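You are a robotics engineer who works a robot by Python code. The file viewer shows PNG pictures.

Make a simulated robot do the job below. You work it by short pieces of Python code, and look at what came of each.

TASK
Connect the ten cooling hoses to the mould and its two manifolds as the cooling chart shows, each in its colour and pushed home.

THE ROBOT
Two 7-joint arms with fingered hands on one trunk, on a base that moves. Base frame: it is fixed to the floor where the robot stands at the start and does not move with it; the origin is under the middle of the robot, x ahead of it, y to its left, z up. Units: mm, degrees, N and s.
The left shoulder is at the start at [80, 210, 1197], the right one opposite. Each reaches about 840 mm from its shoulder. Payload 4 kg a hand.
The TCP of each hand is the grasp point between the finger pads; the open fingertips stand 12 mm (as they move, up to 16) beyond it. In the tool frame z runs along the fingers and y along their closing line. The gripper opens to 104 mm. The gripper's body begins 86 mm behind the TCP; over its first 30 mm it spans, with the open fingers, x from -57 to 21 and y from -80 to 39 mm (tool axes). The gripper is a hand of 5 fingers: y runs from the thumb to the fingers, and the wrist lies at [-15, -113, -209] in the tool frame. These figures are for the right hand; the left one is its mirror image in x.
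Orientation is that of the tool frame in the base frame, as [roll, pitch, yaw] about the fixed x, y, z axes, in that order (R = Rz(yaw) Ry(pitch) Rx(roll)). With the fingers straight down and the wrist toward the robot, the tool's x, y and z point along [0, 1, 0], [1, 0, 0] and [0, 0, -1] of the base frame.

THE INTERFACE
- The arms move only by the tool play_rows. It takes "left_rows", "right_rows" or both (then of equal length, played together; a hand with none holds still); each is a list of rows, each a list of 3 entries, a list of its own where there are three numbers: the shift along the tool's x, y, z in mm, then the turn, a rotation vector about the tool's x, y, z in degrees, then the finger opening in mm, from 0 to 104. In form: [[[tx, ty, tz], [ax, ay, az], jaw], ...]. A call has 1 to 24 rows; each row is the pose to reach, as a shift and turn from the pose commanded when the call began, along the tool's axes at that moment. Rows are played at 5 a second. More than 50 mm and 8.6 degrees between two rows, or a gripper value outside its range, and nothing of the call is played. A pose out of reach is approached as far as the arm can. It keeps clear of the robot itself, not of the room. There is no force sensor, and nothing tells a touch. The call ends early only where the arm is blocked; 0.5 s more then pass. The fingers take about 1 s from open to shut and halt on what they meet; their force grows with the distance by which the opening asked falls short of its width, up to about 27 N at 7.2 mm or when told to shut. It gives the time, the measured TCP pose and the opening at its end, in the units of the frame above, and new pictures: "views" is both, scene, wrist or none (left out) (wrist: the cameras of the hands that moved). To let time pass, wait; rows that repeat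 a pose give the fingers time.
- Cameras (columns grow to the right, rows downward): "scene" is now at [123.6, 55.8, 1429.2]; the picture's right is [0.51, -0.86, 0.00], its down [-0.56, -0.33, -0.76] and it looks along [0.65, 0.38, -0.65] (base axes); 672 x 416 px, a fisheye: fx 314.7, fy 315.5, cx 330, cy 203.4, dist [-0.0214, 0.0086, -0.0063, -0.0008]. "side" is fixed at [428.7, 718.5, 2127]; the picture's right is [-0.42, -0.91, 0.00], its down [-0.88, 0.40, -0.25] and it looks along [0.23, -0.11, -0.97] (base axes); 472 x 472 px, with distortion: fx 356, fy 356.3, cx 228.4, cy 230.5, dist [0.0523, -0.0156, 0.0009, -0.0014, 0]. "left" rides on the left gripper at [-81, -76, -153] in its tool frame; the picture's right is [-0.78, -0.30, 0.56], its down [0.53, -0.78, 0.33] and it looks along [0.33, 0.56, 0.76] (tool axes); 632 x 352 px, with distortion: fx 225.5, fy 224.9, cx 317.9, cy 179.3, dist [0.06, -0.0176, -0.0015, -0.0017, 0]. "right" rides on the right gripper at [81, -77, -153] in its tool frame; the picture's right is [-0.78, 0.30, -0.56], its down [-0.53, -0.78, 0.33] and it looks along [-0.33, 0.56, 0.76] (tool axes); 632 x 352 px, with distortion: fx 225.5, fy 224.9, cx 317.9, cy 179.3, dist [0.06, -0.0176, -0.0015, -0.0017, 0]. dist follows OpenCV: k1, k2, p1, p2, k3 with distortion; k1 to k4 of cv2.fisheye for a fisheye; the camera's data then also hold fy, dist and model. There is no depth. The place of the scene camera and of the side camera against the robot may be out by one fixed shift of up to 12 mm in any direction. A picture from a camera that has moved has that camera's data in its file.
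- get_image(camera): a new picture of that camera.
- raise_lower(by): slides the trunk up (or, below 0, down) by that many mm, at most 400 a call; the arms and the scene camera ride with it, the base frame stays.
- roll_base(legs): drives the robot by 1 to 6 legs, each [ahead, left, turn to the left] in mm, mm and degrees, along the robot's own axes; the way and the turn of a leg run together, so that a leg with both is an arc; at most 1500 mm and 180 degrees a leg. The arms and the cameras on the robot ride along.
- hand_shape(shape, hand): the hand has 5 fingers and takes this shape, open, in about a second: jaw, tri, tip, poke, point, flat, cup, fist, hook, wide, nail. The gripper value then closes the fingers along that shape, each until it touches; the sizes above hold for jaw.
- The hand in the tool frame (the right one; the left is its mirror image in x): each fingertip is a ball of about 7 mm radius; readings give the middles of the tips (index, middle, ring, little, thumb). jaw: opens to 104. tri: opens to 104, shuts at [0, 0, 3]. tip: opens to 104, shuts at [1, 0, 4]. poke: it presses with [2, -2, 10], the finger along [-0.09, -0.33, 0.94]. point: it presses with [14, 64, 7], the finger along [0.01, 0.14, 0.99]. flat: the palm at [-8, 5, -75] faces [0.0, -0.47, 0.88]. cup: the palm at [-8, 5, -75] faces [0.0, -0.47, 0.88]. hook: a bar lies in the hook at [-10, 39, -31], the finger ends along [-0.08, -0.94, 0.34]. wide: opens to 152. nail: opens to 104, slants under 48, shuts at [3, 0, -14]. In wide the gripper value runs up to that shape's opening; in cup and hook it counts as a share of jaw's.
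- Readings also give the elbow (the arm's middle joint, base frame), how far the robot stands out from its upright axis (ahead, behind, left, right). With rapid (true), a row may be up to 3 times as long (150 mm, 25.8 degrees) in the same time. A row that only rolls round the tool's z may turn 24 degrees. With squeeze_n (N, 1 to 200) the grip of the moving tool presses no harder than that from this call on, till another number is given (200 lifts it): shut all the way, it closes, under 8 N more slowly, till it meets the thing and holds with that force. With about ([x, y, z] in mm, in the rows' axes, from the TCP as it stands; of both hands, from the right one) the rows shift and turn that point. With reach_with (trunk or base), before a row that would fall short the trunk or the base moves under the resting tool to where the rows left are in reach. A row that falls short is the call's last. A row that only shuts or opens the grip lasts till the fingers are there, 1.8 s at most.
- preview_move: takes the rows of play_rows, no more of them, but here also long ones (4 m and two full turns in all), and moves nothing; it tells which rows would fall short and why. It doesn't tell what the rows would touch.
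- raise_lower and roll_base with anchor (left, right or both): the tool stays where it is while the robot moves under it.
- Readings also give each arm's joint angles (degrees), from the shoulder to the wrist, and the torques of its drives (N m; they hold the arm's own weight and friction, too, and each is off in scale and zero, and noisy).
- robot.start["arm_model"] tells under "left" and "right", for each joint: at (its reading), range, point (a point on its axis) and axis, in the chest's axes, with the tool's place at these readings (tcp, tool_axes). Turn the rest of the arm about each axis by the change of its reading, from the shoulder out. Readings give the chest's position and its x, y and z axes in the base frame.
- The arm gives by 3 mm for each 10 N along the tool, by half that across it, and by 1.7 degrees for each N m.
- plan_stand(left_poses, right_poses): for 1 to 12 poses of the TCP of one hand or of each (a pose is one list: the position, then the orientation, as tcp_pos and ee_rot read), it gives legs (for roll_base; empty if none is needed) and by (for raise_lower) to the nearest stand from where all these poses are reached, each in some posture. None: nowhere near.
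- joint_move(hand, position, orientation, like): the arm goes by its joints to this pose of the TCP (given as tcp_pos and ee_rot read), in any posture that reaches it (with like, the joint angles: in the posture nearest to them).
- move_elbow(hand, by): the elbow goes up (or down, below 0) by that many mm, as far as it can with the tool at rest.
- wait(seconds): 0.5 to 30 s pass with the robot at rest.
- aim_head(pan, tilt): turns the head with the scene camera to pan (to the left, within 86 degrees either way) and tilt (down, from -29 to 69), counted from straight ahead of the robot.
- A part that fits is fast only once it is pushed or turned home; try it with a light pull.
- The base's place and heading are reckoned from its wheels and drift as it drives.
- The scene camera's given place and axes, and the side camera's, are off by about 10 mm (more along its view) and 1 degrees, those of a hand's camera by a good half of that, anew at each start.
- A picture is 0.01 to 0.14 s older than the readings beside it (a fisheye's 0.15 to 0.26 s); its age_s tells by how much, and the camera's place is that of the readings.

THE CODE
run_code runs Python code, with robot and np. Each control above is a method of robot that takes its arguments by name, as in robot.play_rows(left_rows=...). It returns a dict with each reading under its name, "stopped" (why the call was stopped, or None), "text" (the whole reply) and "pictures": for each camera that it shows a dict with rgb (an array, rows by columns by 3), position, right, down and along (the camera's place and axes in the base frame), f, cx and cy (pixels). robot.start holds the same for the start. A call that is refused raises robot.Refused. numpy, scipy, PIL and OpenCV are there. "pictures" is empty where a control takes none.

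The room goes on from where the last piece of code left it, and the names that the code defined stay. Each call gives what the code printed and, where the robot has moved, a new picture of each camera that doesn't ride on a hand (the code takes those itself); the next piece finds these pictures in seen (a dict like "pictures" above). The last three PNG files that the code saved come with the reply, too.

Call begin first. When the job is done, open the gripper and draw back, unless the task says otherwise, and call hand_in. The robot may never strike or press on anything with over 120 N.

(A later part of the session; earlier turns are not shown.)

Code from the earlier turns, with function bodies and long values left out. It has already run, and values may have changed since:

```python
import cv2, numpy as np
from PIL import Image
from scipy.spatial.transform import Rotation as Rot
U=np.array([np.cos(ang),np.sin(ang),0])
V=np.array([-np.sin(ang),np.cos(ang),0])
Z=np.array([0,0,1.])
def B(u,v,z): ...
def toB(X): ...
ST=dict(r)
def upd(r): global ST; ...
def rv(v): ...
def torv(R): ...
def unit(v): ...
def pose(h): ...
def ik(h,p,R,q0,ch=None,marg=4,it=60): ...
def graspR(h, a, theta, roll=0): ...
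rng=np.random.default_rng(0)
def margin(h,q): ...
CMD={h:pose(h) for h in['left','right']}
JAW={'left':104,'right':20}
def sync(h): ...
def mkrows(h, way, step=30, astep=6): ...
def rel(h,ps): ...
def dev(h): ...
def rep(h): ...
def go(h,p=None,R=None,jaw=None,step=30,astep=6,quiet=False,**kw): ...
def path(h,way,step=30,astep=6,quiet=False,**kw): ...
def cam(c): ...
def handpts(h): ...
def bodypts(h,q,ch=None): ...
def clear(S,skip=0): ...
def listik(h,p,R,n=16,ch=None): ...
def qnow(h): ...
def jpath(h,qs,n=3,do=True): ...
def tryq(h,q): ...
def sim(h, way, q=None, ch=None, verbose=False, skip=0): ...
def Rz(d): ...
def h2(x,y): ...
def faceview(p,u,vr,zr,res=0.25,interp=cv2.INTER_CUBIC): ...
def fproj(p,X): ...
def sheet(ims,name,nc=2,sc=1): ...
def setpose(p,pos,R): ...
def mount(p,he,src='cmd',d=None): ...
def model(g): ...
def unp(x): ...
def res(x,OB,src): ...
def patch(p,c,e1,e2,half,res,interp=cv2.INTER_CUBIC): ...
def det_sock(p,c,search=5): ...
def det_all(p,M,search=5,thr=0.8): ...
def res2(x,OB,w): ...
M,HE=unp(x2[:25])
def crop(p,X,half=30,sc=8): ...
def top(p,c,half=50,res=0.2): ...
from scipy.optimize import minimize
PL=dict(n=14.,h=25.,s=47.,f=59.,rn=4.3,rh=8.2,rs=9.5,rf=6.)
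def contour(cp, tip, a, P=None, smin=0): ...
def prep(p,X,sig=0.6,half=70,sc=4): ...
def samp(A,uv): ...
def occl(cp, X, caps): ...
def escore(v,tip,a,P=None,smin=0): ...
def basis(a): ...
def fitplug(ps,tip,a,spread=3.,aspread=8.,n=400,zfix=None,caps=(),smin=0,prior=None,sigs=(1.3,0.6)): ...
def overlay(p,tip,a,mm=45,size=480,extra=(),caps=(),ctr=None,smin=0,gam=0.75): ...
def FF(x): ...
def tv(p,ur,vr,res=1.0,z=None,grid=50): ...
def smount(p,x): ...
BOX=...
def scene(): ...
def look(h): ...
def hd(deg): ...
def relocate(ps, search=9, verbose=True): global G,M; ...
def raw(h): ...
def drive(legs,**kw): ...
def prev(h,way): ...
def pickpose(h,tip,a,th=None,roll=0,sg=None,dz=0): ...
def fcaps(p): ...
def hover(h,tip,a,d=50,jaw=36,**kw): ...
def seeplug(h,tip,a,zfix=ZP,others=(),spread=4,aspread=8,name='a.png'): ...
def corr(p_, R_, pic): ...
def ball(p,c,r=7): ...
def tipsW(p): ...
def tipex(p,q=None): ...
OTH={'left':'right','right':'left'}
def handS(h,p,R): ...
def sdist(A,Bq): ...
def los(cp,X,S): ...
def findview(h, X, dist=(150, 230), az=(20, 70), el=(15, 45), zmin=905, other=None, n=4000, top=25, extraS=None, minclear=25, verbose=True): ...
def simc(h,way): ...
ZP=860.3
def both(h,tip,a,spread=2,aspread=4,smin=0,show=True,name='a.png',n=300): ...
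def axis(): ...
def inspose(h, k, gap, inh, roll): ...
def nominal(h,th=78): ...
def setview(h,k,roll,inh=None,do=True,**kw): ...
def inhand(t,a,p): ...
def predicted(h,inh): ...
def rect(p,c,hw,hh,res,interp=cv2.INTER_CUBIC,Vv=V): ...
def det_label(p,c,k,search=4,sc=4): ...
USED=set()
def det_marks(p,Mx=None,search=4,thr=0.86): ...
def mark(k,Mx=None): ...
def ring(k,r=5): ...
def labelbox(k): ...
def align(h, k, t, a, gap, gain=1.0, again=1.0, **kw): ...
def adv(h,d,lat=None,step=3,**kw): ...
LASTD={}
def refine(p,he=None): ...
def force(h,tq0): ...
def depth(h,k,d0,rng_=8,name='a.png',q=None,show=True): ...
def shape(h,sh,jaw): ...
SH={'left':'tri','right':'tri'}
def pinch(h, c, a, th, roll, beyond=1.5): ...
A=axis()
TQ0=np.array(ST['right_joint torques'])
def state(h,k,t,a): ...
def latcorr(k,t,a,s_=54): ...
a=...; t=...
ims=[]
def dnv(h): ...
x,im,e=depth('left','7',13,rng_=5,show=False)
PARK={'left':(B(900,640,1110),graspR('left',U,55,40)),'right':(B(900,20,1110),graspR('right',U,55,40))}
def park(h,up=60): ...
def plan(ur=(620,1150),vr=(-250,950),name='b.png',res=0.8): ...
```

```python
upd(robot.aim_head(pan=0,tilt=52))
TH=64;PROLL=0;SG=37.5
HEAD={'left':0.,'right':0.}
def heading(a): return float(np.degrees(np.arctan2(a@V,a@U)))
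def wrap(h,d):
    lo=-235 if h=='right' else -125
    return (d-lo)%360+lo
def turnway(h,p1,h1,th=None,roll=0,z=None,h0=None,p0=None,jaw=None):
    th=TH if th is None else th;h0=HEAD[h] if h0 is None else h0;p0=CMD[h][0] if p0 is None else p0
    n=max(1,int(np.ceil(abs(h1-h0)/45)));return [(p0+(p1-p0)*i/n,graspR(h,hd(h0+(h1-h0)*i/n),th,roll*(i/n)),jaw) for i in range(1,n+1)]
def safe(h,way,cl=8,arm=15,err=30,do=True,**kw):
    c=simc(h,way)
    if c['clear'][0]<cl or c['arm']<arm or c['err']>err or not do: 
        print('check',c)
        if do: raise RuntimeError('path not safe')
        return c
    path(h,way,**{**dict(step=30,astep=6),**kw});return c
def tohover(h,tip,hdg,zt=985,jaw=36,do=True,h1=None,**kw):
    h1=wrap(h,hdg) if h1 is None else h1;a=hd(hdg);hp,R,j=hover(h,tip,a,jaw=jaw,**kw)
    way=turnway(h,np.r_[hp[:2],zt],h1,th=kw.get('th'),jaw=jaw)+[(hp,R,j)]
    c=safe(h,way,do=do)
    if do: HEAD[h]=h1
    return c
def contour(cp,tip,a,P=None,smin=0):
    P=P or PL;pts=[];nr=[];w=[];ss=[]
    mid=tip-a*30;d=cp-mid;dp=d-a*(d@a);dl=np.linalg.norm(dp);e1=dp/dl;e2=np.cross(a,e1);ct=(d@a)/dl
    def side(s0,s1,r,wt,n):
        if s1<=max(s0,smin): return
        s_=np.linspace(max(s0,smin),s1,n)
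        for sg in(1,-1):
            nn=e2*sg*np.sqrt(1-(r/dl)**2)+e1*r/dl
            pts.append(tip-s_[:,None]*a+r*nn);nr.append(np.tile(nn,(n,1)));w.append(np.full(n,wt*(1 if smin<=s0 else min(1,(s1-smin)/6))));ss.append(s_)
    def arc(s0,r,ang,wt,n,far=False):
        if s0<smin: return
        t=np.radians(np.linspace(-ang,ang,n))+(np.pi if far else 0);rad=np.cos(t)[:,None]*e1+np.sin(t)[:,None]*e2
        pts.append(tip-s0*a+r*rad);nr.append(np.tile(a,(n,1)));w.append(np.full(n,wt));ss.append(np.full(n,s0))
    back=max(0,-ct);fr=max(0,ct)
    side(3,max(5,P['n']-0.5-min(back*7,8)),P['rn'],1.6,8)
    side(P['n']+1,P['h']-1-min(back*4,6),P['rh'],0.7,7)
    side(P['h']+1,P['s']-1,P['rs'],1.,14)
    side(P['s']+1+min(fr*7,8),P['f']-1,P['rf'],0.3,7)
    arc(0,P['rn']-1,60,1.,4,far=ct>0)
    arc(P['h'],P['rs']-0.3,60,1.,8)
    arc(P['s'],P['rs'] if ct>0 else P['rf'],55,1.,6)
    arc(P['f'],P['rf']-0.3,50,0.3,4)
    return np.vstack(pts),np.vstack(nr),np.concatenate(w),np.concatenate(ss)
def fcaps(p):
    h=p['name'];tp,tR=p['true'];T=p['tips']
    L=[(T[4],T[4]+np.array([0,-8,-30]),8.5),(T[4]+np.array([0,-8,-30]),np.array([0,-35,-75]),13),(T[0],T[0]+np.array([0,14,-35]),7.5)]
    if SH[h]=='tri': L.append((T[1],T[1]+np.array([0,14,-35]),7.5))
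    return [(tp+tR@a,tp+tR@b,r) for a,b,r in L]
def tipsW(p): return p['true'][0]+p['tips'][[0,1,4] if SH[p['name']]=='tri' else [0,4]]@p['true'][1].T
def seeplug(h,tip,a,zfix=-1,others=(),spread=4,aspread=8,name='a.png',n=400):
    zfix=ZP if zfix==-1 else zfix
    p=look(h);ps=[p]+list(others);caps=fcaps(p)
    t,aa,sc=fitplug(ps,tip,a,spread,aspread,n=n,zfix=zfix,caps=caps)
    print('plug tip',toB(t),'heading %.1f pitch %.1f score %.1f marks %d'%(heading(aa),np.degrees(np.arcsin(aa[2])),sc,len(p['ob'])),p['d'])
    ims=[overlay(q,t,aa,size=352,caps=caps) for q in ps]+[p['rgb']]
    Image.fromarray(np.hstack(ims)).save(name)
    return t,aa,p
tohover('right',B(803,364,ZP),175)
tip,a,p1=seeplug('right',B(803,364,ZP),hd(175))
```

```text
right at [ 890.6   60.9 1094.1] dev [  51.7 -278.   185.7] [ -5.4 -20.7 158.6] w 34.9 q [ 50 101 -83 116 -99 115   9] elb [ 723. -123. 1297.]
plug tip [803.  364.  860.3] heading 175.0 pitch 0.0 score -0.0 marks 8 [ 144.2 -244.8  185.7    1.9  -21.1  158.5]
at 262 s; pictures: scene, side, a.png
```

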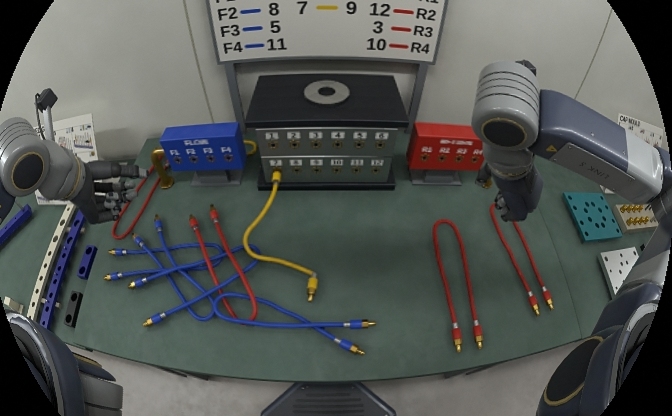

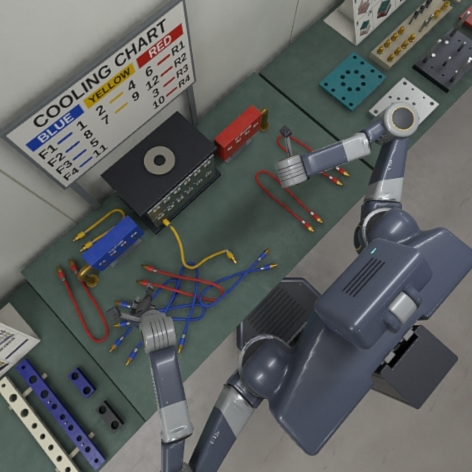

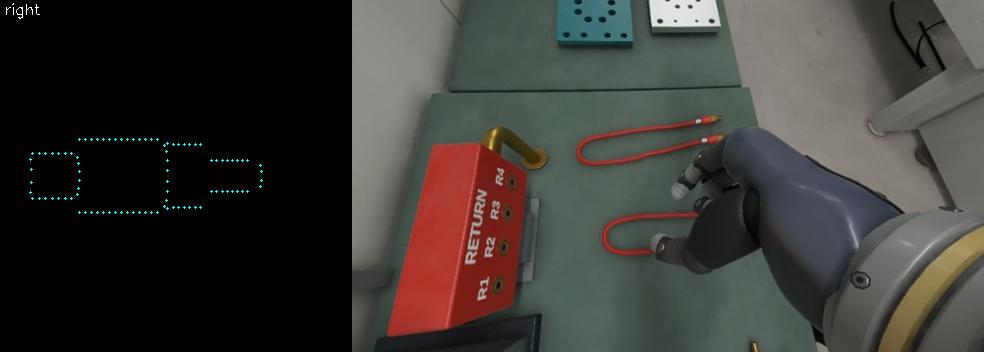

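```python
class Short(RuntimeError): pass
def play(P,quiet=False,tol=(12,3),**kw):
    global LASTR
    n=max(len(v) for v in P.values())
    P={h:v+[v[-1]]*(n-len(v)) for h,v in P.items()}
    for i in range(0,n,18):
        r=LASTR=upd(robot.play_rows(**{h+'_rows':rel(h,v[i:i+18]) for h,v in P.items()},views='none',**kw))
        for h,v in P.items():
            l=v[i:i+18][-1];CMD[h]=(l[0],l[1]);JAW[h]=l[2]
        extra=[l for l in r['text'].split('\n') if 'short' in l or 'block' in l or 'back' in l]
        bad=any(np.linalg.norm(dev(h)[0])>tol[0] or np.linalg.norm(dev(h)[1])>tol[1] for h in P)
        if r['stopped'] or extra or bad:
            print('STOPPED',r['stopped'],extra)
            for h in P: rep(h);sync(h)
            raise Short(str(r['stopped'])+str(extra))
    if not quiet:
        for h in P: rep(h)
    return r
def adv(h,d,lat=None,step=3,verbose=True,**kw):
    go(h,CMD[h][0]+axis()*d+(0 if lat is None else lat),step=step,quiet=True,tol=(26,4),**kw)
    if verbose: print(' adv',d,'dev',*dev(h),'w',ST[h+'_gripper_width'])
def curhead(h):
    R=CMD[h][1];m=1 if h=='right' else -1;y=R[:,1]*m
    return wrap(h,heading(np.cross(Z,y)))
sync('right');HEAD['right']=curhead('right');print(HEAD)
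def prev(h,way):
    ps=mkrows(h,way,30,6);idx=np.unique(np.linspace(0,len(ps)-1,min(24,len(ps))).round().astype(int))
    r=robot.preview_move(**{h+'_rows':rel(h,[ps[i] for i in idx])});return r['text'].split('\n')[0]
hp,R,j=hover('right',B(803,364,ZP),hd(175))
way=[(B(900,100,985),graspR('right',hd(-20),TH,10),36)]+turnway('right',np.r_[hp[:2],985],-185,h0=-20,p0=B(900,100,985))+[(hp,R,j)]
print(prev('right',way));print(simc('right',way))
```

```text
{'left': 0.0, 'right': -25.200709508197633}
every row is in reach
{'clear': (45.7, 'table', 1), 'err': 0.1, 'marg': 4, 'q': [24, 85, -117, 81, -40, 48, 132], 'arm': 254}
at 262 s; pictures: scene, side
```

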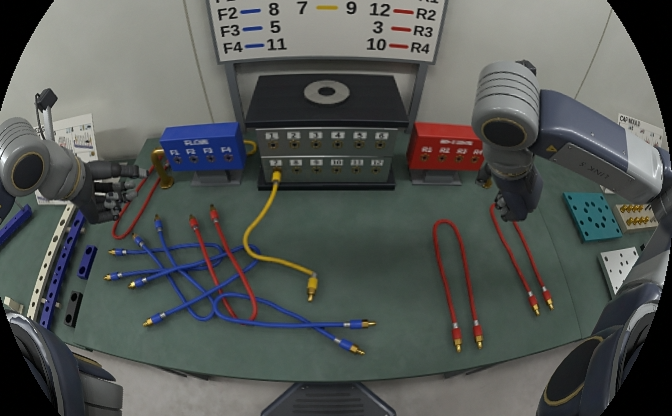

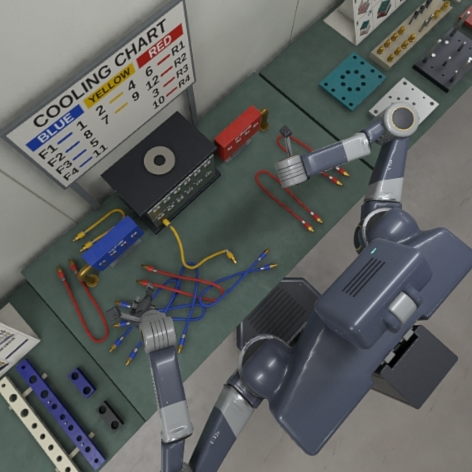

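```python
def safe(h,way,cl=8,arm=15,err=30,do=True,pv=True,**kw):
    c=simc(h,way);tx=prev(h,way) if pv else 'every row is in reach'
    if c['clear'][0]<cl or c['arm']<arm or c['err']>err or not do or 'every row' not in tx: 
        print('check',c,tx)
        if do: raise RuntimeError('path not safe')
        return c
    path(h,way,**{**dict(step=30,astep=6),**kw});return c
safe('right',way);HEAD['right']=-185
tip,a,p1=seeplug('right',B(803,364,ZP),hd(175))
```

```text
right at [841.1 336.8 908. ] dev [ 2.2 -2.  -0.4] [-0.  -0.  -0.3] w 34.9 q [  22   89 -122   82  -32   45  127] elb [ 822.  -14. 1248.]
plug tip [812.6 359.  860.3] heading 173.6 pitch 0.0 score 55.2 marks 6 [ 8.6  2.8 -6.4  0.4 -0.8  0.8]
at 270 s; pictures: scene, side, a.png
```

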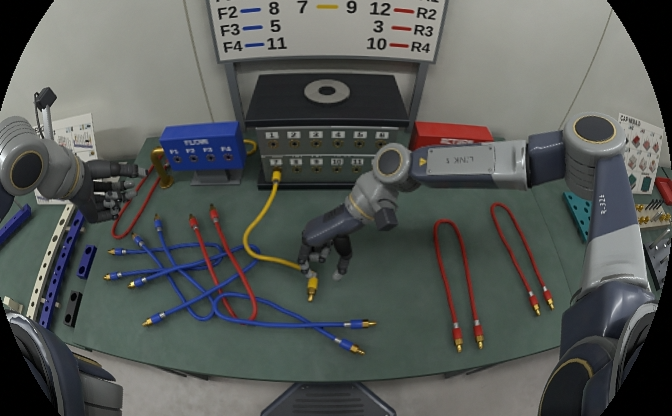

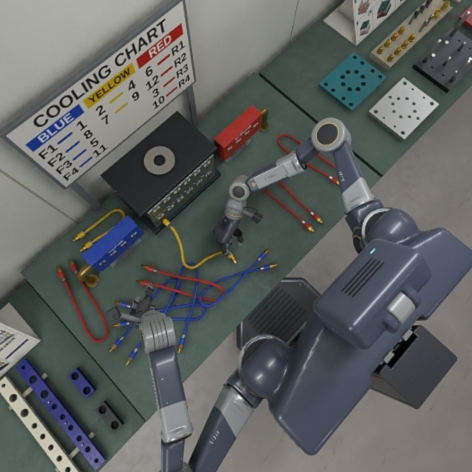

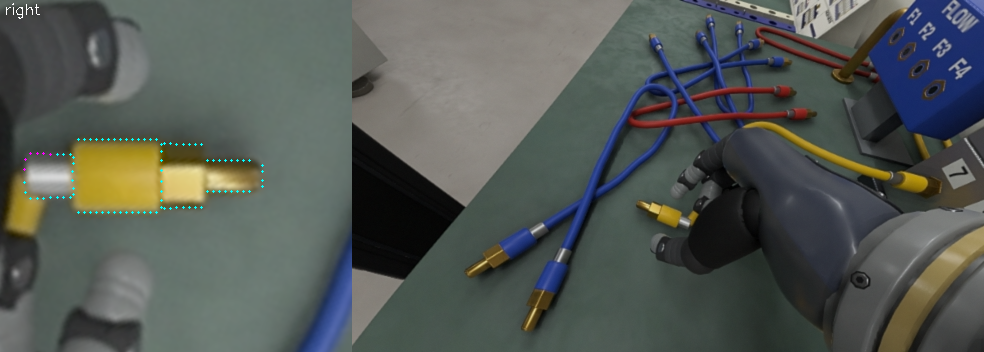

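```python
LASTD.clear()
tip,a,p1=seeplug('right',B(803,364,ZP),hd(175))
def grab(h,tip,a,p1,dz=-2.0,sq=12,jaw=36,lift=25,name='a.png',roll=None,**kw):
    roll=PROLL if roll is None else roll
    assert np.linalg.norm(p1['d'][:3])<6
    p,R=corr(*pickpose(h,tip,a,roll=roll,dz=dz,**kw),p1)
    path(h,[(p+Z*26,R,jaw)],quiet=True,step=15);go(h,p,R,step=9,quiet=True)
    go(h,jaw=0,squeeze_n=sq,quiet=True);w0=ST[h+'_gripper_width'];d0=dev(h)[0]
    go(h,CMD[h][0]+Z*lift,step=9,quiet=True)
    print('width',w0,ST[h+'_gripper_width'],'dev',d0,np.array(ST[h+'_fingertips'])[[0,4]].tolist())
    return held(h,(np.array([0,-1.5,2.5])+(CMD[h][1].T@a)*SG,CMD[h][1].T@a),name)
def held(h,inh,name='a.png',spread=2,aspread=6):
    # one view: the plug in the hand, held to the plane between the fingers
    p=look(h);tp,tR=p['true'];T=p['tips'];ym=(T[0,1]+T[4,1])/2
    def prior(t,aa):
        c=tR.T@(t-aa*37-tp);al=tR.T@aa;return 0.5*((c[1]-ym)/1.0)**2+0.5*(np.degrees(al[1])/4)**2+0.5*((c[2]-2.5)/3)**2
    caps=fcaps(p);t,aa,sc=fitplug([p],tp+tR@inh[0],tR@inh[1],spread,aspread,n=250,caps=caps,prior=prior)
    c=tR.T@(t-aa*37-tp);al=tR.T@aa;m=1 if h=='right' else -1
    print('held c',c,'theta %.1f yaw %.1f sc %.0f w %.1f'%(np.degrees(np.arctan2(m*al[0],al[2])),np.degrees(np.arcsin(al[1])),sc,ST[h+'_gripper_width']))
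    if name: Image.fromarray(np.hstack([overlay(p,t,aa,size=352,caps=caps,extra=tipex(p)),p['rgb']])).save(name)
    return inhand(t,aa,p)
INH=grab('right',tip,a,p1,name='b.png')
```

```text
plug tip [804.8 363.3 860.3] heading 172.3 pitch 0.0 score 56.1 marks 6 [ 1.2  1.1 -0.7 -0.1  0.  -0.2]
width 11.5 12.3 dev [ 2.8 -0.8  0.9] [[-0.6, 13.2, 3.2], [0.2, -14.7, 2.8]]
held c [-1.4 -1.4  5.1] theta 61.2 yaw -1.2 sc 40 w 12.3
at 275 s; pictures: scene, side, a.png, b.png
```

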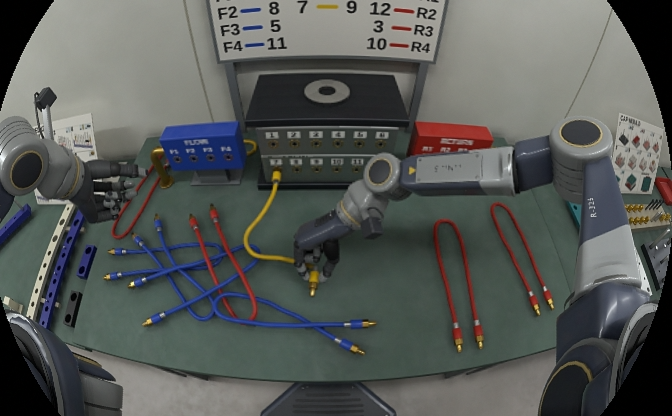

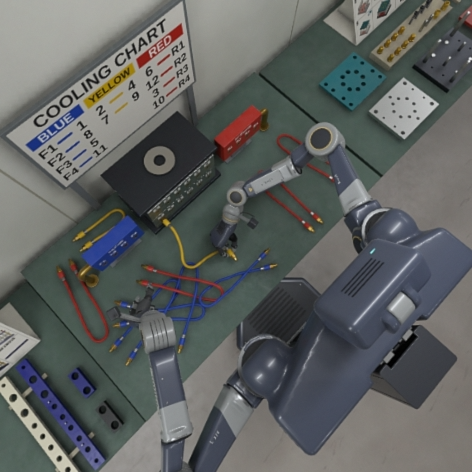

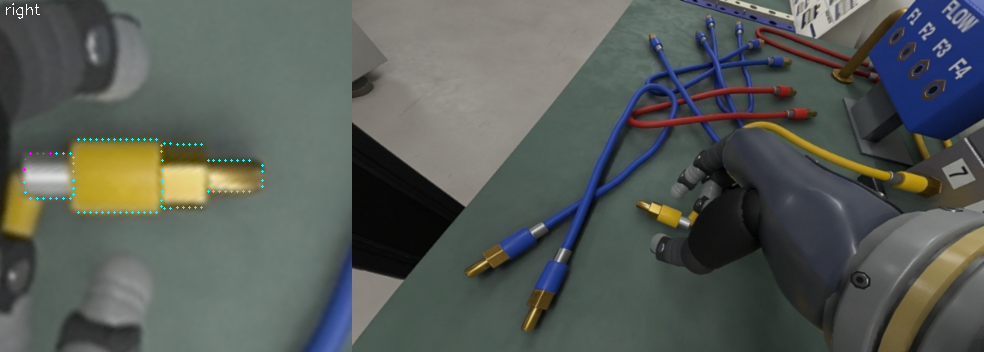

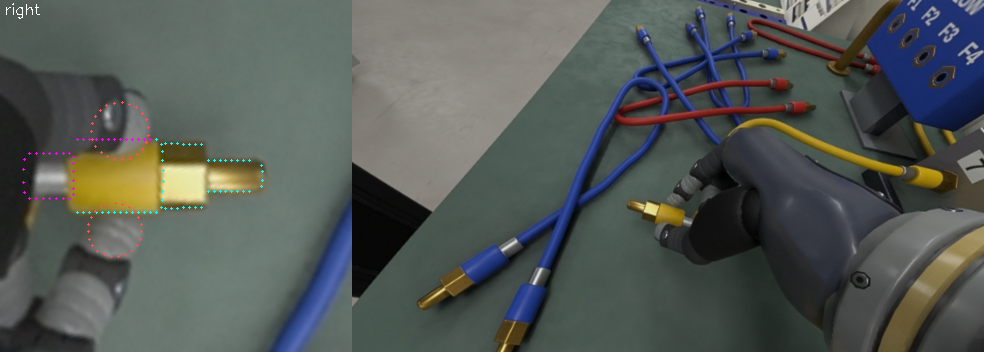

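```python
p0=CMD['right'][0]+B(10,0,40)
way=[(p0,None,None)]+turnway('right',B(900,320,945),-90,p0=p0)
safe('right',way,step=20,astep=5);HEAD['right']=-90;INH=held('right',INH,'a.png')
way=turnway('right',B(990,340,945),0,roll=25)
safe('right',way,step=20,astep=5);HEAD['right']=0;INH=held('right',INH,'b.png')
```

```text
right at [902.8 319.3 945.6] dev [ 2.8 -0.7  0.6] [-0.1 -0.1 -0.1] w 12.2 q [ -20   86 -122   31  -51  113   57] elb [ 836.  203. 1235.]
held c [-1.7 -1.3  5.1] theta 63.6 yaw -1.6 sc 39 w 12.2
right at [994.7 337.5 946.8] dev [ 4.7 -2.5  1.8] [ 0.2 -0.1 -0.2] w 12.7 q [  -4  104 -126   82  -94   68   10] elb [ 836.  118. 1324.]
held c [-0.1 -2.3  4.4] theta 68.4 yaw -0.2 sc 38 w 12.7
at 285 s; pictures: scene, side, a.png, b.png
```

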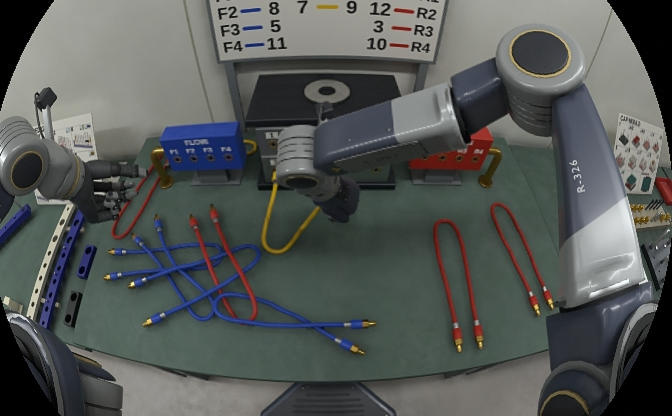

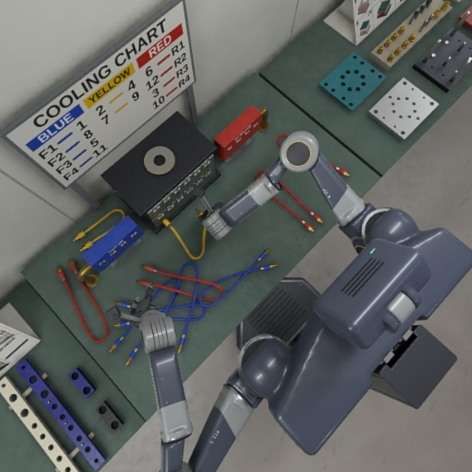

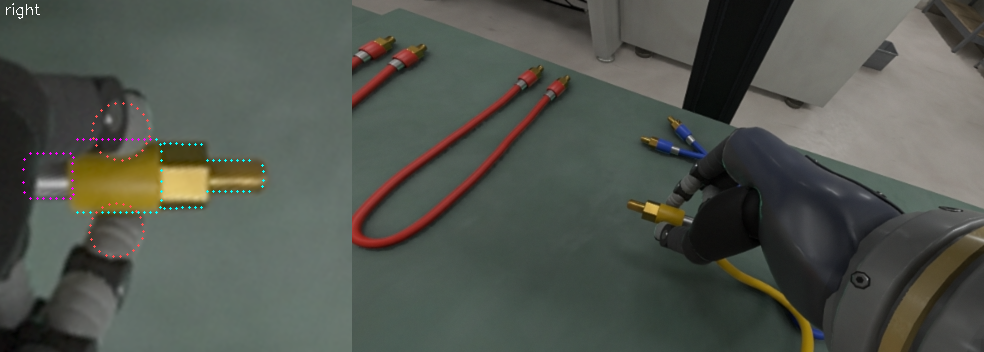

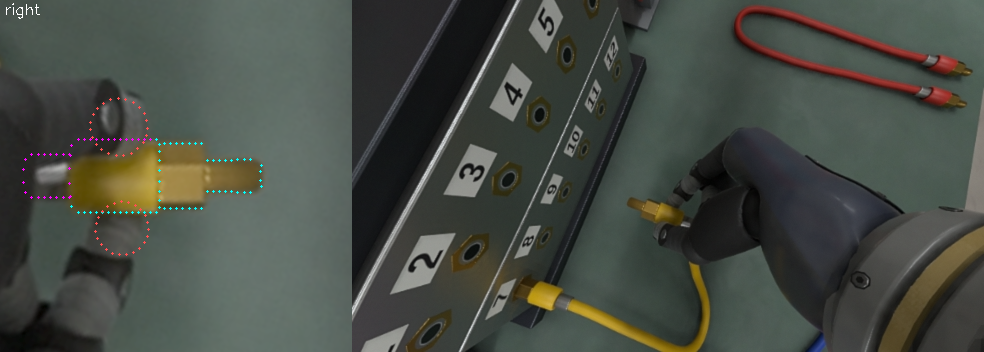

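```python
def trim(h,g=0.4):
    p,R=pose(h);p0,R0=CMD[h];CMD[h]=(p0+g*(p-p0),rv(g*torv(R@R0.T))@R0);LASTD.pop(h,None)
def safe(h,way,cl=8,arm=15,err=30,do=True,pv=True,**kw):
    c=simc(h,way);tx=prev(h,way) if pv else 'every row is in reach'
    if c['clear'][0]<cl or c['arm']<arm or c['err']>err or not do or 'every row' not in tx: 
        print('check',c,tx)
        if do: raise RuntimeError('path not safe')
        return c
    path(h,way,**{**dict(step=30,astep=6),**kw});trim(h);return c
def setview(h,k,roll,inh,zlow=925,**kw):
    o=OTH[h];Ss=[bodypts(h,qnow(h))];A=axis()
    for p,R in(inspose(h,k,30,inh,roll),inspose(h,k,-15,inh,roll),pinch(h,M[k]-A*50,A,60,roll)):
        q,e=ik(h,p,R,qnow(h));Ss.append(bodypts(h,q))
        if e>1 or margin(h,q)<8 or clear(Ss[-1])[0]<5: print('ins q',q.round(),round(e,1),clear(Ss[-1]))
    kw={**dict(dist=(150,250),az=(40,72),el=(10,42),zmin=zlow,minclear=28,n=7000),**kw}
    vw=findview(o,M[k]-U*20,other=np.vstack(Ss),**kw)
    if vw is None: raise RuntimeError('no view')
    m=1 if o=='left' else -1
    for way in([(*vw,None)],[(vw[0]+B(-30,60*m,50),vw[1],None),(*vw,None)]):
        c=simc(o,way)
        if c['clear'][0]>15 and c['arm']>20: break
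    safe(o,way,cl=15,arm=20);return vw
def lineup(h,k,inh,roll,name='a.png'):
    pp,R=inspose(h,k,25,inh,roll);safe(h,[(pp,R,None)],cl=4,step=15,astep=4,quiet=True)
    t,a,p,q,i0=both(h,*predicted(h,inh),spread=2.5,aspread=6,show=False);print('   rel',toB(t-M[k]),len(p['ob']),len(q['ob']))
    for it,gap in enumerate((10,5,4,4)):
        t,a=align(h,k,t,a,gap,again=1.0 if it==0 else 0.7)
        t,a,p,q,i1=both(h,t,a,spread=1,aspread=2.5,show=False,n=120);e=t-M[k];A=axis();el=np.linalg.norm(e-A*(e@A));an=np.degrees(np.arccos(min(1,a@A)))
        print('   rel',toB(e),len(p['ob']),len(q['ob']))
        if it>0 and el<0.6 and an<2: break
    ex=[(ring(k),(0,255,0))]
    sheet([overlay(z,t,a,mm=42,size=420,ctr=M[k]-A*20,extra=ex,caps=fcaps(p)) for z in(p,q)]+[cv2.resize(q['rgb'],(754,420))],name,3)
    return t,a
def sheet(ims,name,nc=2,sc=1):
    ims=[cv2.resize(i,None,fx=sc,fy=sc,interpolation=cv2.INTER_CUBIC) if sc!=1 else i for i in ims]
    rows=[ims[i:i+nc] for i in range(0,len(ims),nc)];W=max(sum(i.shape[1]+4 for i in r_) for r_ in rows);H=sum(max(i.shape[0] for i in r_)+4 for r_ in rows)
    o=np.zeros((H,W,3),np.uint8);y=0
    for r_ in rows:
        x=0
        for i in r_: o[y:y+i.shape[0],x:x+i.shape[1]]=i;x+=i.shape[1]+4
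        y+=max(i.shape[0] for i in r_)+4
    Image.fromarray(o).save(name)
trim('right',0.7)
setview('right','9',25,INH)
t,a=lineup('right','9',INH,25)
```

```text
no view 0
Traceback (most recent call last):
  File "code64", line 45, in <module>
    setview('right','9',25,INH)
    ~~~~~~~^^^^^^^^^^^^^^^^^^^^
  File "code64", line 18, in setview
    if vw is None: raise RuntimeError('no view')
                   ^^^^^^^^^^^^^^^^^^^^^^^^^^^^^
RuntimeError: no view
at 285 s; pictures: none, as the robot has not moved
```

```python
def findview(h,X,dist=(150,230),az=(20,70),el=(15,45),zmin=905,other=None,n=40000,top=25,extraS=None,minclear=25,verbose=True,elpref=22,block=None):
    m=1 if h=='left' else -1;oS=bodypts(OTH[h],qnow(OTH[h])) if other is None else other
    if extraS is not None: oS=np.vstack([oS,extraS])
    t,Rm=HE[h];Rc0=CMD[h][1];R0=graspR(h,U,55,45)
    d=rng.uniform(*dist,n);a_=np.radians(rng.uniform(*az,n));e=np.radians(rng.uniform(*el,n))
    cp=X+d[:,None]*(np.cos(e)[:,None]*(-np.cos(a_)[:,None]*U+m*np.sin(a_)[:,None]*V)+np.sin(e)[:,None]*Z)
    x=m*rng.uniform(0.15,1.0,n);y=rng.uniform(-0.5,0.5,n)
    v0=np.c_[x,y,np.ones(n)];v0/=np.linalg.norm(v0,axis=1)[:,None];v0=v0@(R0@Rm).T;v1=(X-cp)/d[:,None];ax=np.cross(v0,v1);sn=np.linalg.norm(ax,axis=1)
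    Rs=(Rot.from_rotvec(v1*np.radians(rng.uniform(-90,90,n))[:,None])*Rot.from_rotvec(ax/sn[:,None]*np.arctan2(sn,(v0*v1).sum(1))[:,None])).as_matrix()@R0
    ps=cp-Rs@t;H=handpts(h);S=ps[:,None,:]+np.einsum('nij,kj->nki',Rs,H[:,:3]);r_=H[:,3]
    ok=(S[...,2]-r_).min(1)>zmin;SB=toB(S)
    for b in BOX.values():
        b=np.array(b,float);ok&=(np.linalg.norm(np.maximum(np.maximum(b[:,0]-SB,SB-b[:,1]),0),axis=2)-r_).min(1)>minclear
    idx=np.nonzero(ok)[0];c=[]
    for i in idx[:6000]:
        sd=sdist(np.c_[S[i],r_],oS)
        if sd<minclear+5: continue
        if block is not None and los(cp[i],X,block)<3: continue
        c.append((d[i]*0.3+np.linalg.norm(torv(Rs[i]@R0.T))*0.15+np.linalg.norm(torv(Rs[i]@Rc0.T))*0.05+12*np.hypot(x[i],y[i])+0.6*abs(np.degrees(e[i])-elpref)-0.2*min(sd,60),ps[i],Rs[i],cp[i]))
    c.sort(key=lambda z:z[0]);best=[]
    for sc,p,R,cp_ in c[:top*5]:
        q,er=ik(h,p,R,qnow(h),marg=10,it=25)
        if er>1: continue
        S_=bodypts(h,q)
        if clear(S_)[0]<minclear or sdist(S_,oS)<minclear+5 or (S_[:,2]-S_[:,3]).min()<zmin: continue
        best.append((sc-min(margin(h,q),25),p,R,q,cp_))
        if len(best)>=top//2: break
    best.sort(key=lambda z:z[0])
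    if not best: print('no view',len(idx),len(c));return None
    _,p,R,q,cp_=best[0]
    if verbose: print('view: tcp',toB(p).round(),'cam',toB(cp_).round(),'d',round(np.linalg.norm(cp_-X)),'el',round(np.degrees(np.arcsin(unit(cp_-X)[2]))),'q',q.round(),len(idx),len(c))
    return p,R
way=[(None,graspR('right',U,TH,35),None)];safe('right',way,astep=4)
def setview(h,k,roll,inh,zlow=925,**kw):
    o=OTH[h];Ss=[bodypts(h,qnow(h))];A=axis()
    for p,R in(inspose(h,k,30,inh,roll),inspose(h,k,-15,inh,roll),pinch(h,M[k]-A*50,A,60,roll)):
        q,e=ik(h,p,R,qnow(h));Ss.append(bodypts(h,q))
        if e>1 or margin(h,q)<8 or clear(Ss[-1])[0]<5: print('ins q',q.round(),round(e,1),clear(Ss[-1]))
    blk=np.array([np.r_[M[j]-A*s_,11] for j in USED if j!=k for s_ in(10,25,40,55,70)])
    kw={**dict(dist=(150,280),az=(40,72),el=(10,42),zmin=zlow,minclear=28,block=blk),**kw}
    vw=findview(o,M[k]-U*20,other=np.vstack(Ss),**kw)
    if vw is None: raise RuntimeError('no view')
    m=1 if o=='left' else -1
    for way in([(*vw,None)],[(vw[0]+B(-30,60*m,50),vw[1],None),(*vw,None)]):
        c=simc(o,way)
        if c['clear'][0]>15 and c['arm']>20: break
    safe(o,way,cl=15,arm=20);return vw
setview('right','9',35,INH)
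t,a=lineup('right','9',INH,35)
```

```text
right at [994.1 338.  946.1] dev [ 0.7 -0.3 -0.2] [ 0.1  0.1 -0. ] w 12.7 q [   4  104 -124   87  -96   59   12] elb [ 835.   82. 1326.]
view: tcp [913. 403. 963.] cam [ 987.  571. 1012.] d 256 el 22 q [ 60.  65. -98.  90. -63.  66. -45.] 7285 243
left at [910.8 406.  963.7] dev [-2.6  2.6  0.4] [-0.1 -0.2  0.2] w 39.8 q [ 62  64 -97  91 -65  66 -44] elb [ 660.  783. 1112.]
tip [1067.9  351.1  914.5] head 2.9 pitch -3.5 sc 38 | in hand c [-0.8 -3.   2.9] theta 63.5 yaw -0.8 w 12.7 t 290.7
   rel [-28.4   0.3  -1.9] 10 10
tip [1086.9  351.7  917.1] head 0.5 pitch -0.0 sc 38 | in hand c [-0.9 -2.8  3. ] theta 63.2 yaw -1.1 w 12.7 t 291.6
   rel [-9.5  0.8  0.7] 9 9
tip [1091.6  350.5  915.8] head -0.1 pitch 0.4 sc 38 | in hand c [-0.8 -2.8  3.1] theta 63.7 yaw -1.3 w 12.7 t 292.2
   rel [-4.8 -0.4 -0.6] 8 8
tip [1092.7  351.4  917.1] head -0.3 pitch 0.2 sc 38 | in hand c [-0.8 -2.9  3. ] theta 63.7 yaw -1.0 w 12.7 t 292.7
   rel [-3.7  0.5  0.7] 8 8
tip [1092.6  351.5  916.1] head -0.1 pitch 0.2 sc 38 | in hand c [-0.8 -2.8  3.1] theta 63.6 yaw -1.2 w 12.7 t 293.2
   rel [-3.7  0.6 -0.3] 8 8
at 293 s; pictures: scene, side, a.png
```

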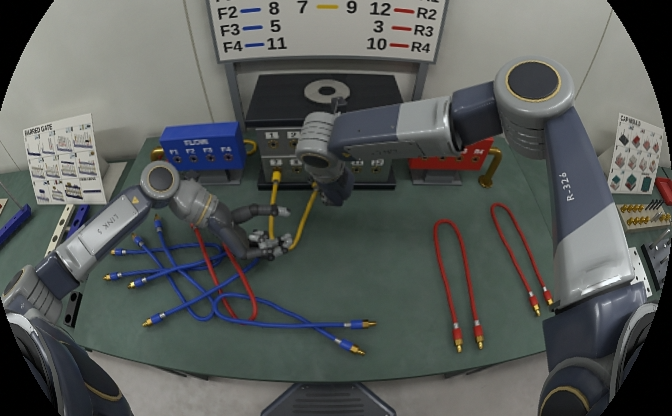

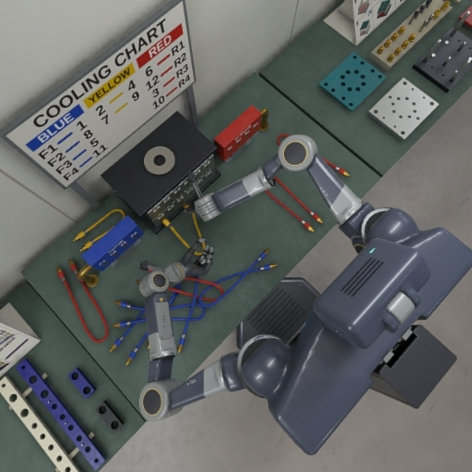

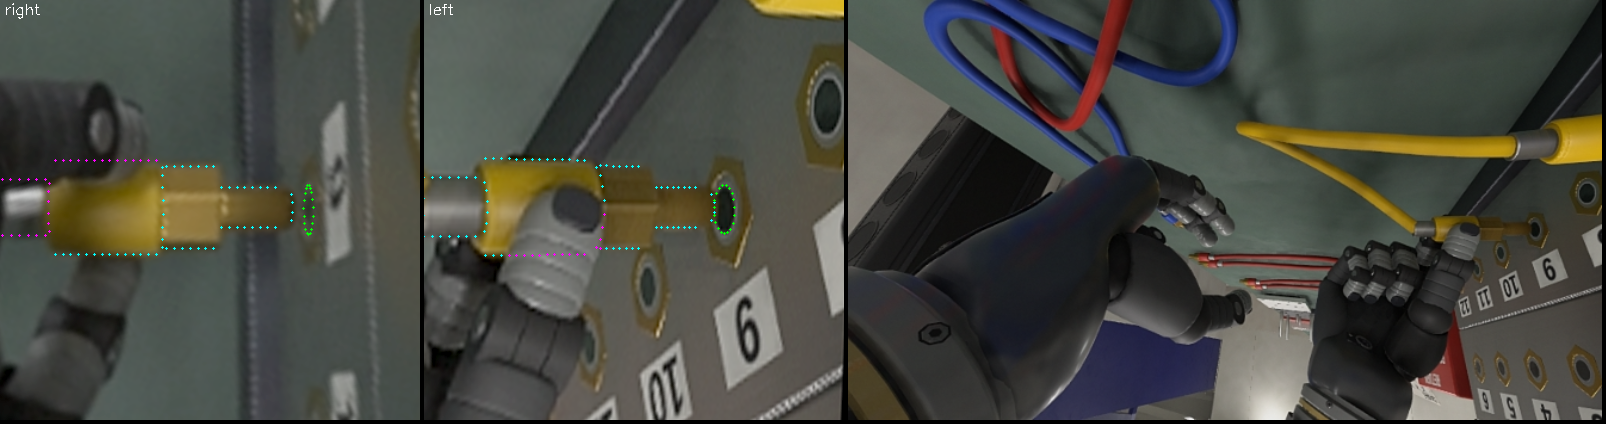

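```python
def state(h,k,t,a,spread=1.5,aspread=3):
    d=(t-M[k])@axis();t,a,p,q,ims=both(h,t,a,spread=spread,aspread=aspread,smin=max(0,min(d,13)+2),show=False,n=200)
    print('   rel',toB(t-M[k]),'dev',dev(h)[0]);return t,a,ims,p
def inbore(h,k,d0,pq=None,rngd=7):
    # two-view fit of a plug that sits in the bore: depth and two tilts, small offset at the mouth
    p,q=pq or (look(h),look(OTH[h]));A=axis();Vv=np.cross(Z,A);caps=fcaps(p);vs=[prep(z,M[k]-A*20,0.7) for z in(p,q)]
    def pl(x):
        aa=unit(A+Vv*np.radians(2*x[1])+Z*np.radians(2*x[2]));return M[k]+Vv*x[3]+Z*x[4]+aa*x[0],aa
    def F(x,sm):
        tt,aa=pl(x);W=contour(q['position'],tt,aa,None,sm)[2].sum()
        return -sum(escore(v,tt,aa,None,sm) for v in vs)/W/2+0.015*(x[3]**2+x[4]**2)
    c=[]
    for d in np.arange(max(0,d0-rngd),min(d0+rngd,15.1),1.0):
        sm=d+1.5
        for v in vs: v['vis']=occl(v['p']['position'],contour(v['p']['position'],M[k]+A*d,A,None,sm)[0],caps)
        for x1 in(-2,0,2):
            for x2_ in(-2,0,2): c.append((F([d,x1,x2_,0,0],sm),d,x1,x2_))
    c.sort();out=[]
    for _,d,x1,x2_ in c[:3]:
        sm=d+1.5;x0=np.array([d,x1,x2_,0,0.])
        for v in vs: v['vis']=occl(v['p']['position'],contour(v['p']['position'],M[k]+A*d,A,None,sm)[0],caps)
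        r_=minimize(F,x0,args=(sm,),method='Nelder-Mead',options=dict(initial_simplex=x0+np.vstack([np.zeros(5),np.eye(5)*0.6]),xatol=0.05,fatol=2e-4,maxfev=250));out.append((r_.fun,r_.x))
    sc,x=min(out,key=lambda z:z[0]);tt,aa=pl(x)
    print('  %s depth %.1f head %.1f pitch %.1f sc %.2f marks %d %d'%(k,x[0],2*x[1],2*x[2],-sc,len(p['ob']),len(q['ob'])),'dev',dev(h)[0],'w',ST[h+'_gripper_width'])
    ims=[overlay(z,tt,aa,mm=40,size=310,ctr=M[k]-A*25,extra=[(ring(k),(0,255,0))],caps=caps,smin=x[0]+1.5) for z in(p,q)]
    return tt,aa,x[0],ims,p
def seat(h,k,t,a,name='a.png'):
    A=axis();d=(t-M[k])@A;l=M[k]-t;l-=A*(l@A);ims=[]
    adv(h,6-d,l*0.5,verbose=False);t,a,d,i,p=inbore(h,k,4);ims+=i
    if d<2.0: sheet(ims,name,6);raise RuntimeError('not entering')
    for st in(5,4,3):
        adv(h,st,verbose=False);t,a,d,i,p=inbore(h,k,7,rngd=5);ims+=i
        if d>7.8 or ST[h+'_gripper_width']<9: break
    sheet(ims,name,6);return t,a,d,p
def pinch(h,c,a,th,roll,beyond=1.5):
    R=graspR(h,a,th,roll);dn=unit(R[:,2]-a*(a@R[:,2]))
    return c+dn*beyond-R@np.array([0,-2.5,3.5]),R
def home(h,k,t,a,roll,th=62,name='b.png',openw=25):
    A=axis();ims=[];d=(t-M[k])@A
    adv(h,min(0,dev(h)[0][0]+0.5),verbose=False)
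    go(h,jaw=openw,quiet=True)
    pp,R=pinch(h,t-a*57.5,A,th,roll,beyond=1.0);pic=look(h);go(h,*corr(pp,R,pic),step=6,astep=2,quiet=True)
    t,a,d,i,p=inbore(h,k,d,rngd=5);ims+=i
    if d<5: sheet(ims,name,6);raise RuntimeError('plug came out')
    pp,R=pinch(h,t-a*57+0.5*latcorr(k,t,a),A,th,roll,beyond=1.0);go(h,*corr(pp,R,p),step=6,astep=2,quiet=True)
    go(h,jaw=0,squeeze_n=14,quiet=True);t,a,d,i,p=inbore(h,k,d,rngd=4);ims+=i
    return push(h,k,t,a,d,ims,name)
def push(h,k,t,a,d,ims,name='b.png',steps=(8,7,5,4,3,3,3)):
    ok=False
    for st in steps:
        w=ST[h+'_gripper_width']
        if w<2.5 or w>10.5: sheet(ims,name,6);raise RuntimeError('pinch slipped')
        adv(h,st,np.clip(latcorr(k,t,a)*0.7,-2.5,2.5),verbose=False);t,a,d,i,p=inbore(h,k,11,rngd=5);ims+=i
        if d>12.8: ok=True;break
        if dev(h)[0][0]<-18: break
    if not ok: sheet(ims,name,6);raise RuntimeError('not home')
    adv(h,3,verbose=False);t,a,d,i,p=inbore(h,k,13,rngd=4);ims+=i
    adv(h,dev(h)[0][0]-2,verbose=False,step=5);TQ=np.array(ST[h+'_joint torques']);adv(h,-6,verbose=False);t,a,d,i,p=inbore(h,k,13,rngd=4);ims+=i;print('  pull',force(h,TQ))
    adv(h,6,verbose=False);sheet(ims,name,6)
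    if d<12.8: raise RuntimeError('pulled out')
    return t,a,d
def leave(h,k,up=40,name='c.png'):
    go(h,jaw=24,quiet=True);go(h,CMD[h][0]-dnv(h)*up,step=12,quiet=True);USED.add(k)
    t,a,d,i,p=inbore(h,k,13,rngd=4);sheet(i,name,2);DONE[k]=round(d,1)
DONE={'7':13.8}
t,a,d,p=seat('right','9',t,a)
```

```text
9 depth 3.1 head -1.0 pitch -0.8 sc 0.44 marks 6 6 dev [-0.8  1.1  0.4] w 13.1
  9 depth 4.9 head -0.6 pitch 0.3 sc 0.44 marks 6 5 dev [-2.9  1.2 -0.9] w 13.0
  9 depth 8.2 head 0.4 pitch 0.8 sc 0.43 marks 6 4 dev [-4.4  0.1 -0.9] w 12.8
at 296 s; pictures: scene, side, a.png
```

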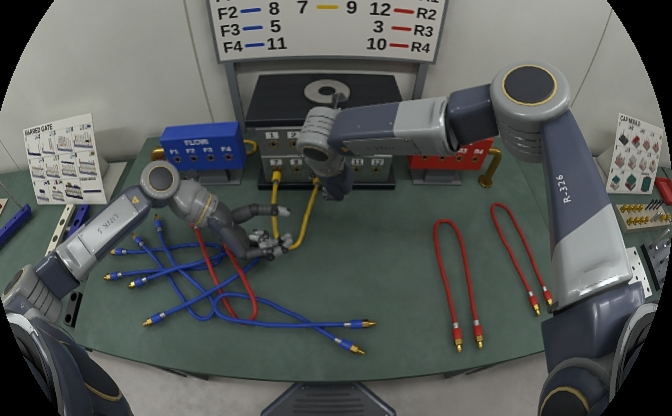

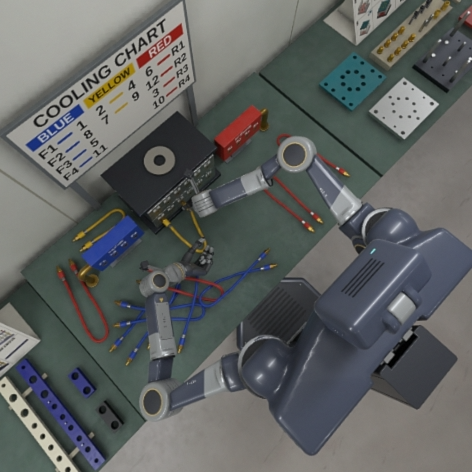

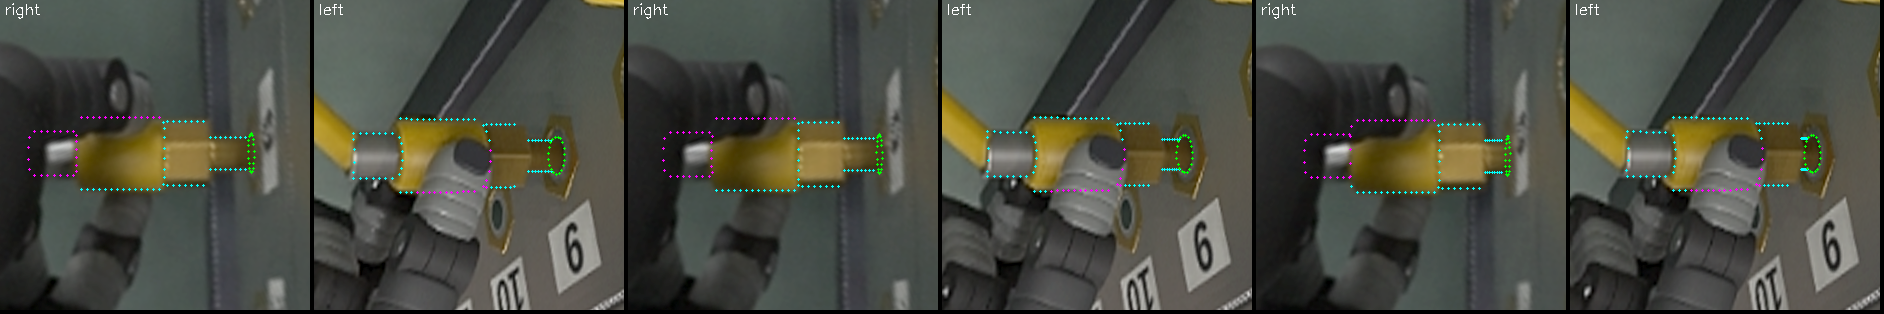

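```python
t,a,d=home('right','9',t,a,35)
leave('right','9')
```

```text
9 depth 8.3 head -0.1 pitch 0.9 sc 0.60 marks 11 9 dev [0.2 0.3 0.9] w 24.9
  9 depth 8.1 head -0.9 pitch 0.1 sc 0.61 marks 12 9 dev [-0.1 -0.9 -0.8] w 5.3
  9 depth 8.6 head -0.0 pitch 4.1 sc 0.64 marks 8 9 dev [-6.4  0.9 -1.3] w 5.2
  9 depth 9.9 head 0.9 pitch 2.9 sc 0.64 marks 9 8 dev [-8.1  1.5 -1.8] w 5.1
  9 depth 10.7 head 1.1 pitch 2.9 sc 0.63 marks 9 8 dev [-10.9  -0.5  -4.3] w 5.1
  9 depth 14.3 head 1.0 pitch -0.3 sc 0.56 marks 8 7 dev [-11.3  -0.5  -3.9] w 4.9
  9 depth 14.3 head 0.7 pitch -0.7 sc 0.55 marks 8 7 dev [-13.9  -0.2  -3.5] w 5.0
  9 depth 14.0 head 1.1 pitch -2.7 sc 0.59 marks 9 9 dev [ 4.  -0.2 -1.2] w 4.6
  pull [-7.9 -0.3  1.2]
  9 depth 13.9 head -0.1 pitch -2.3 sc 0.54 marks 11 5 dev [ 0.4 -1.1  1.2] w 24.0
at 310 s; pictures: scene, side, b.png, c.png
```

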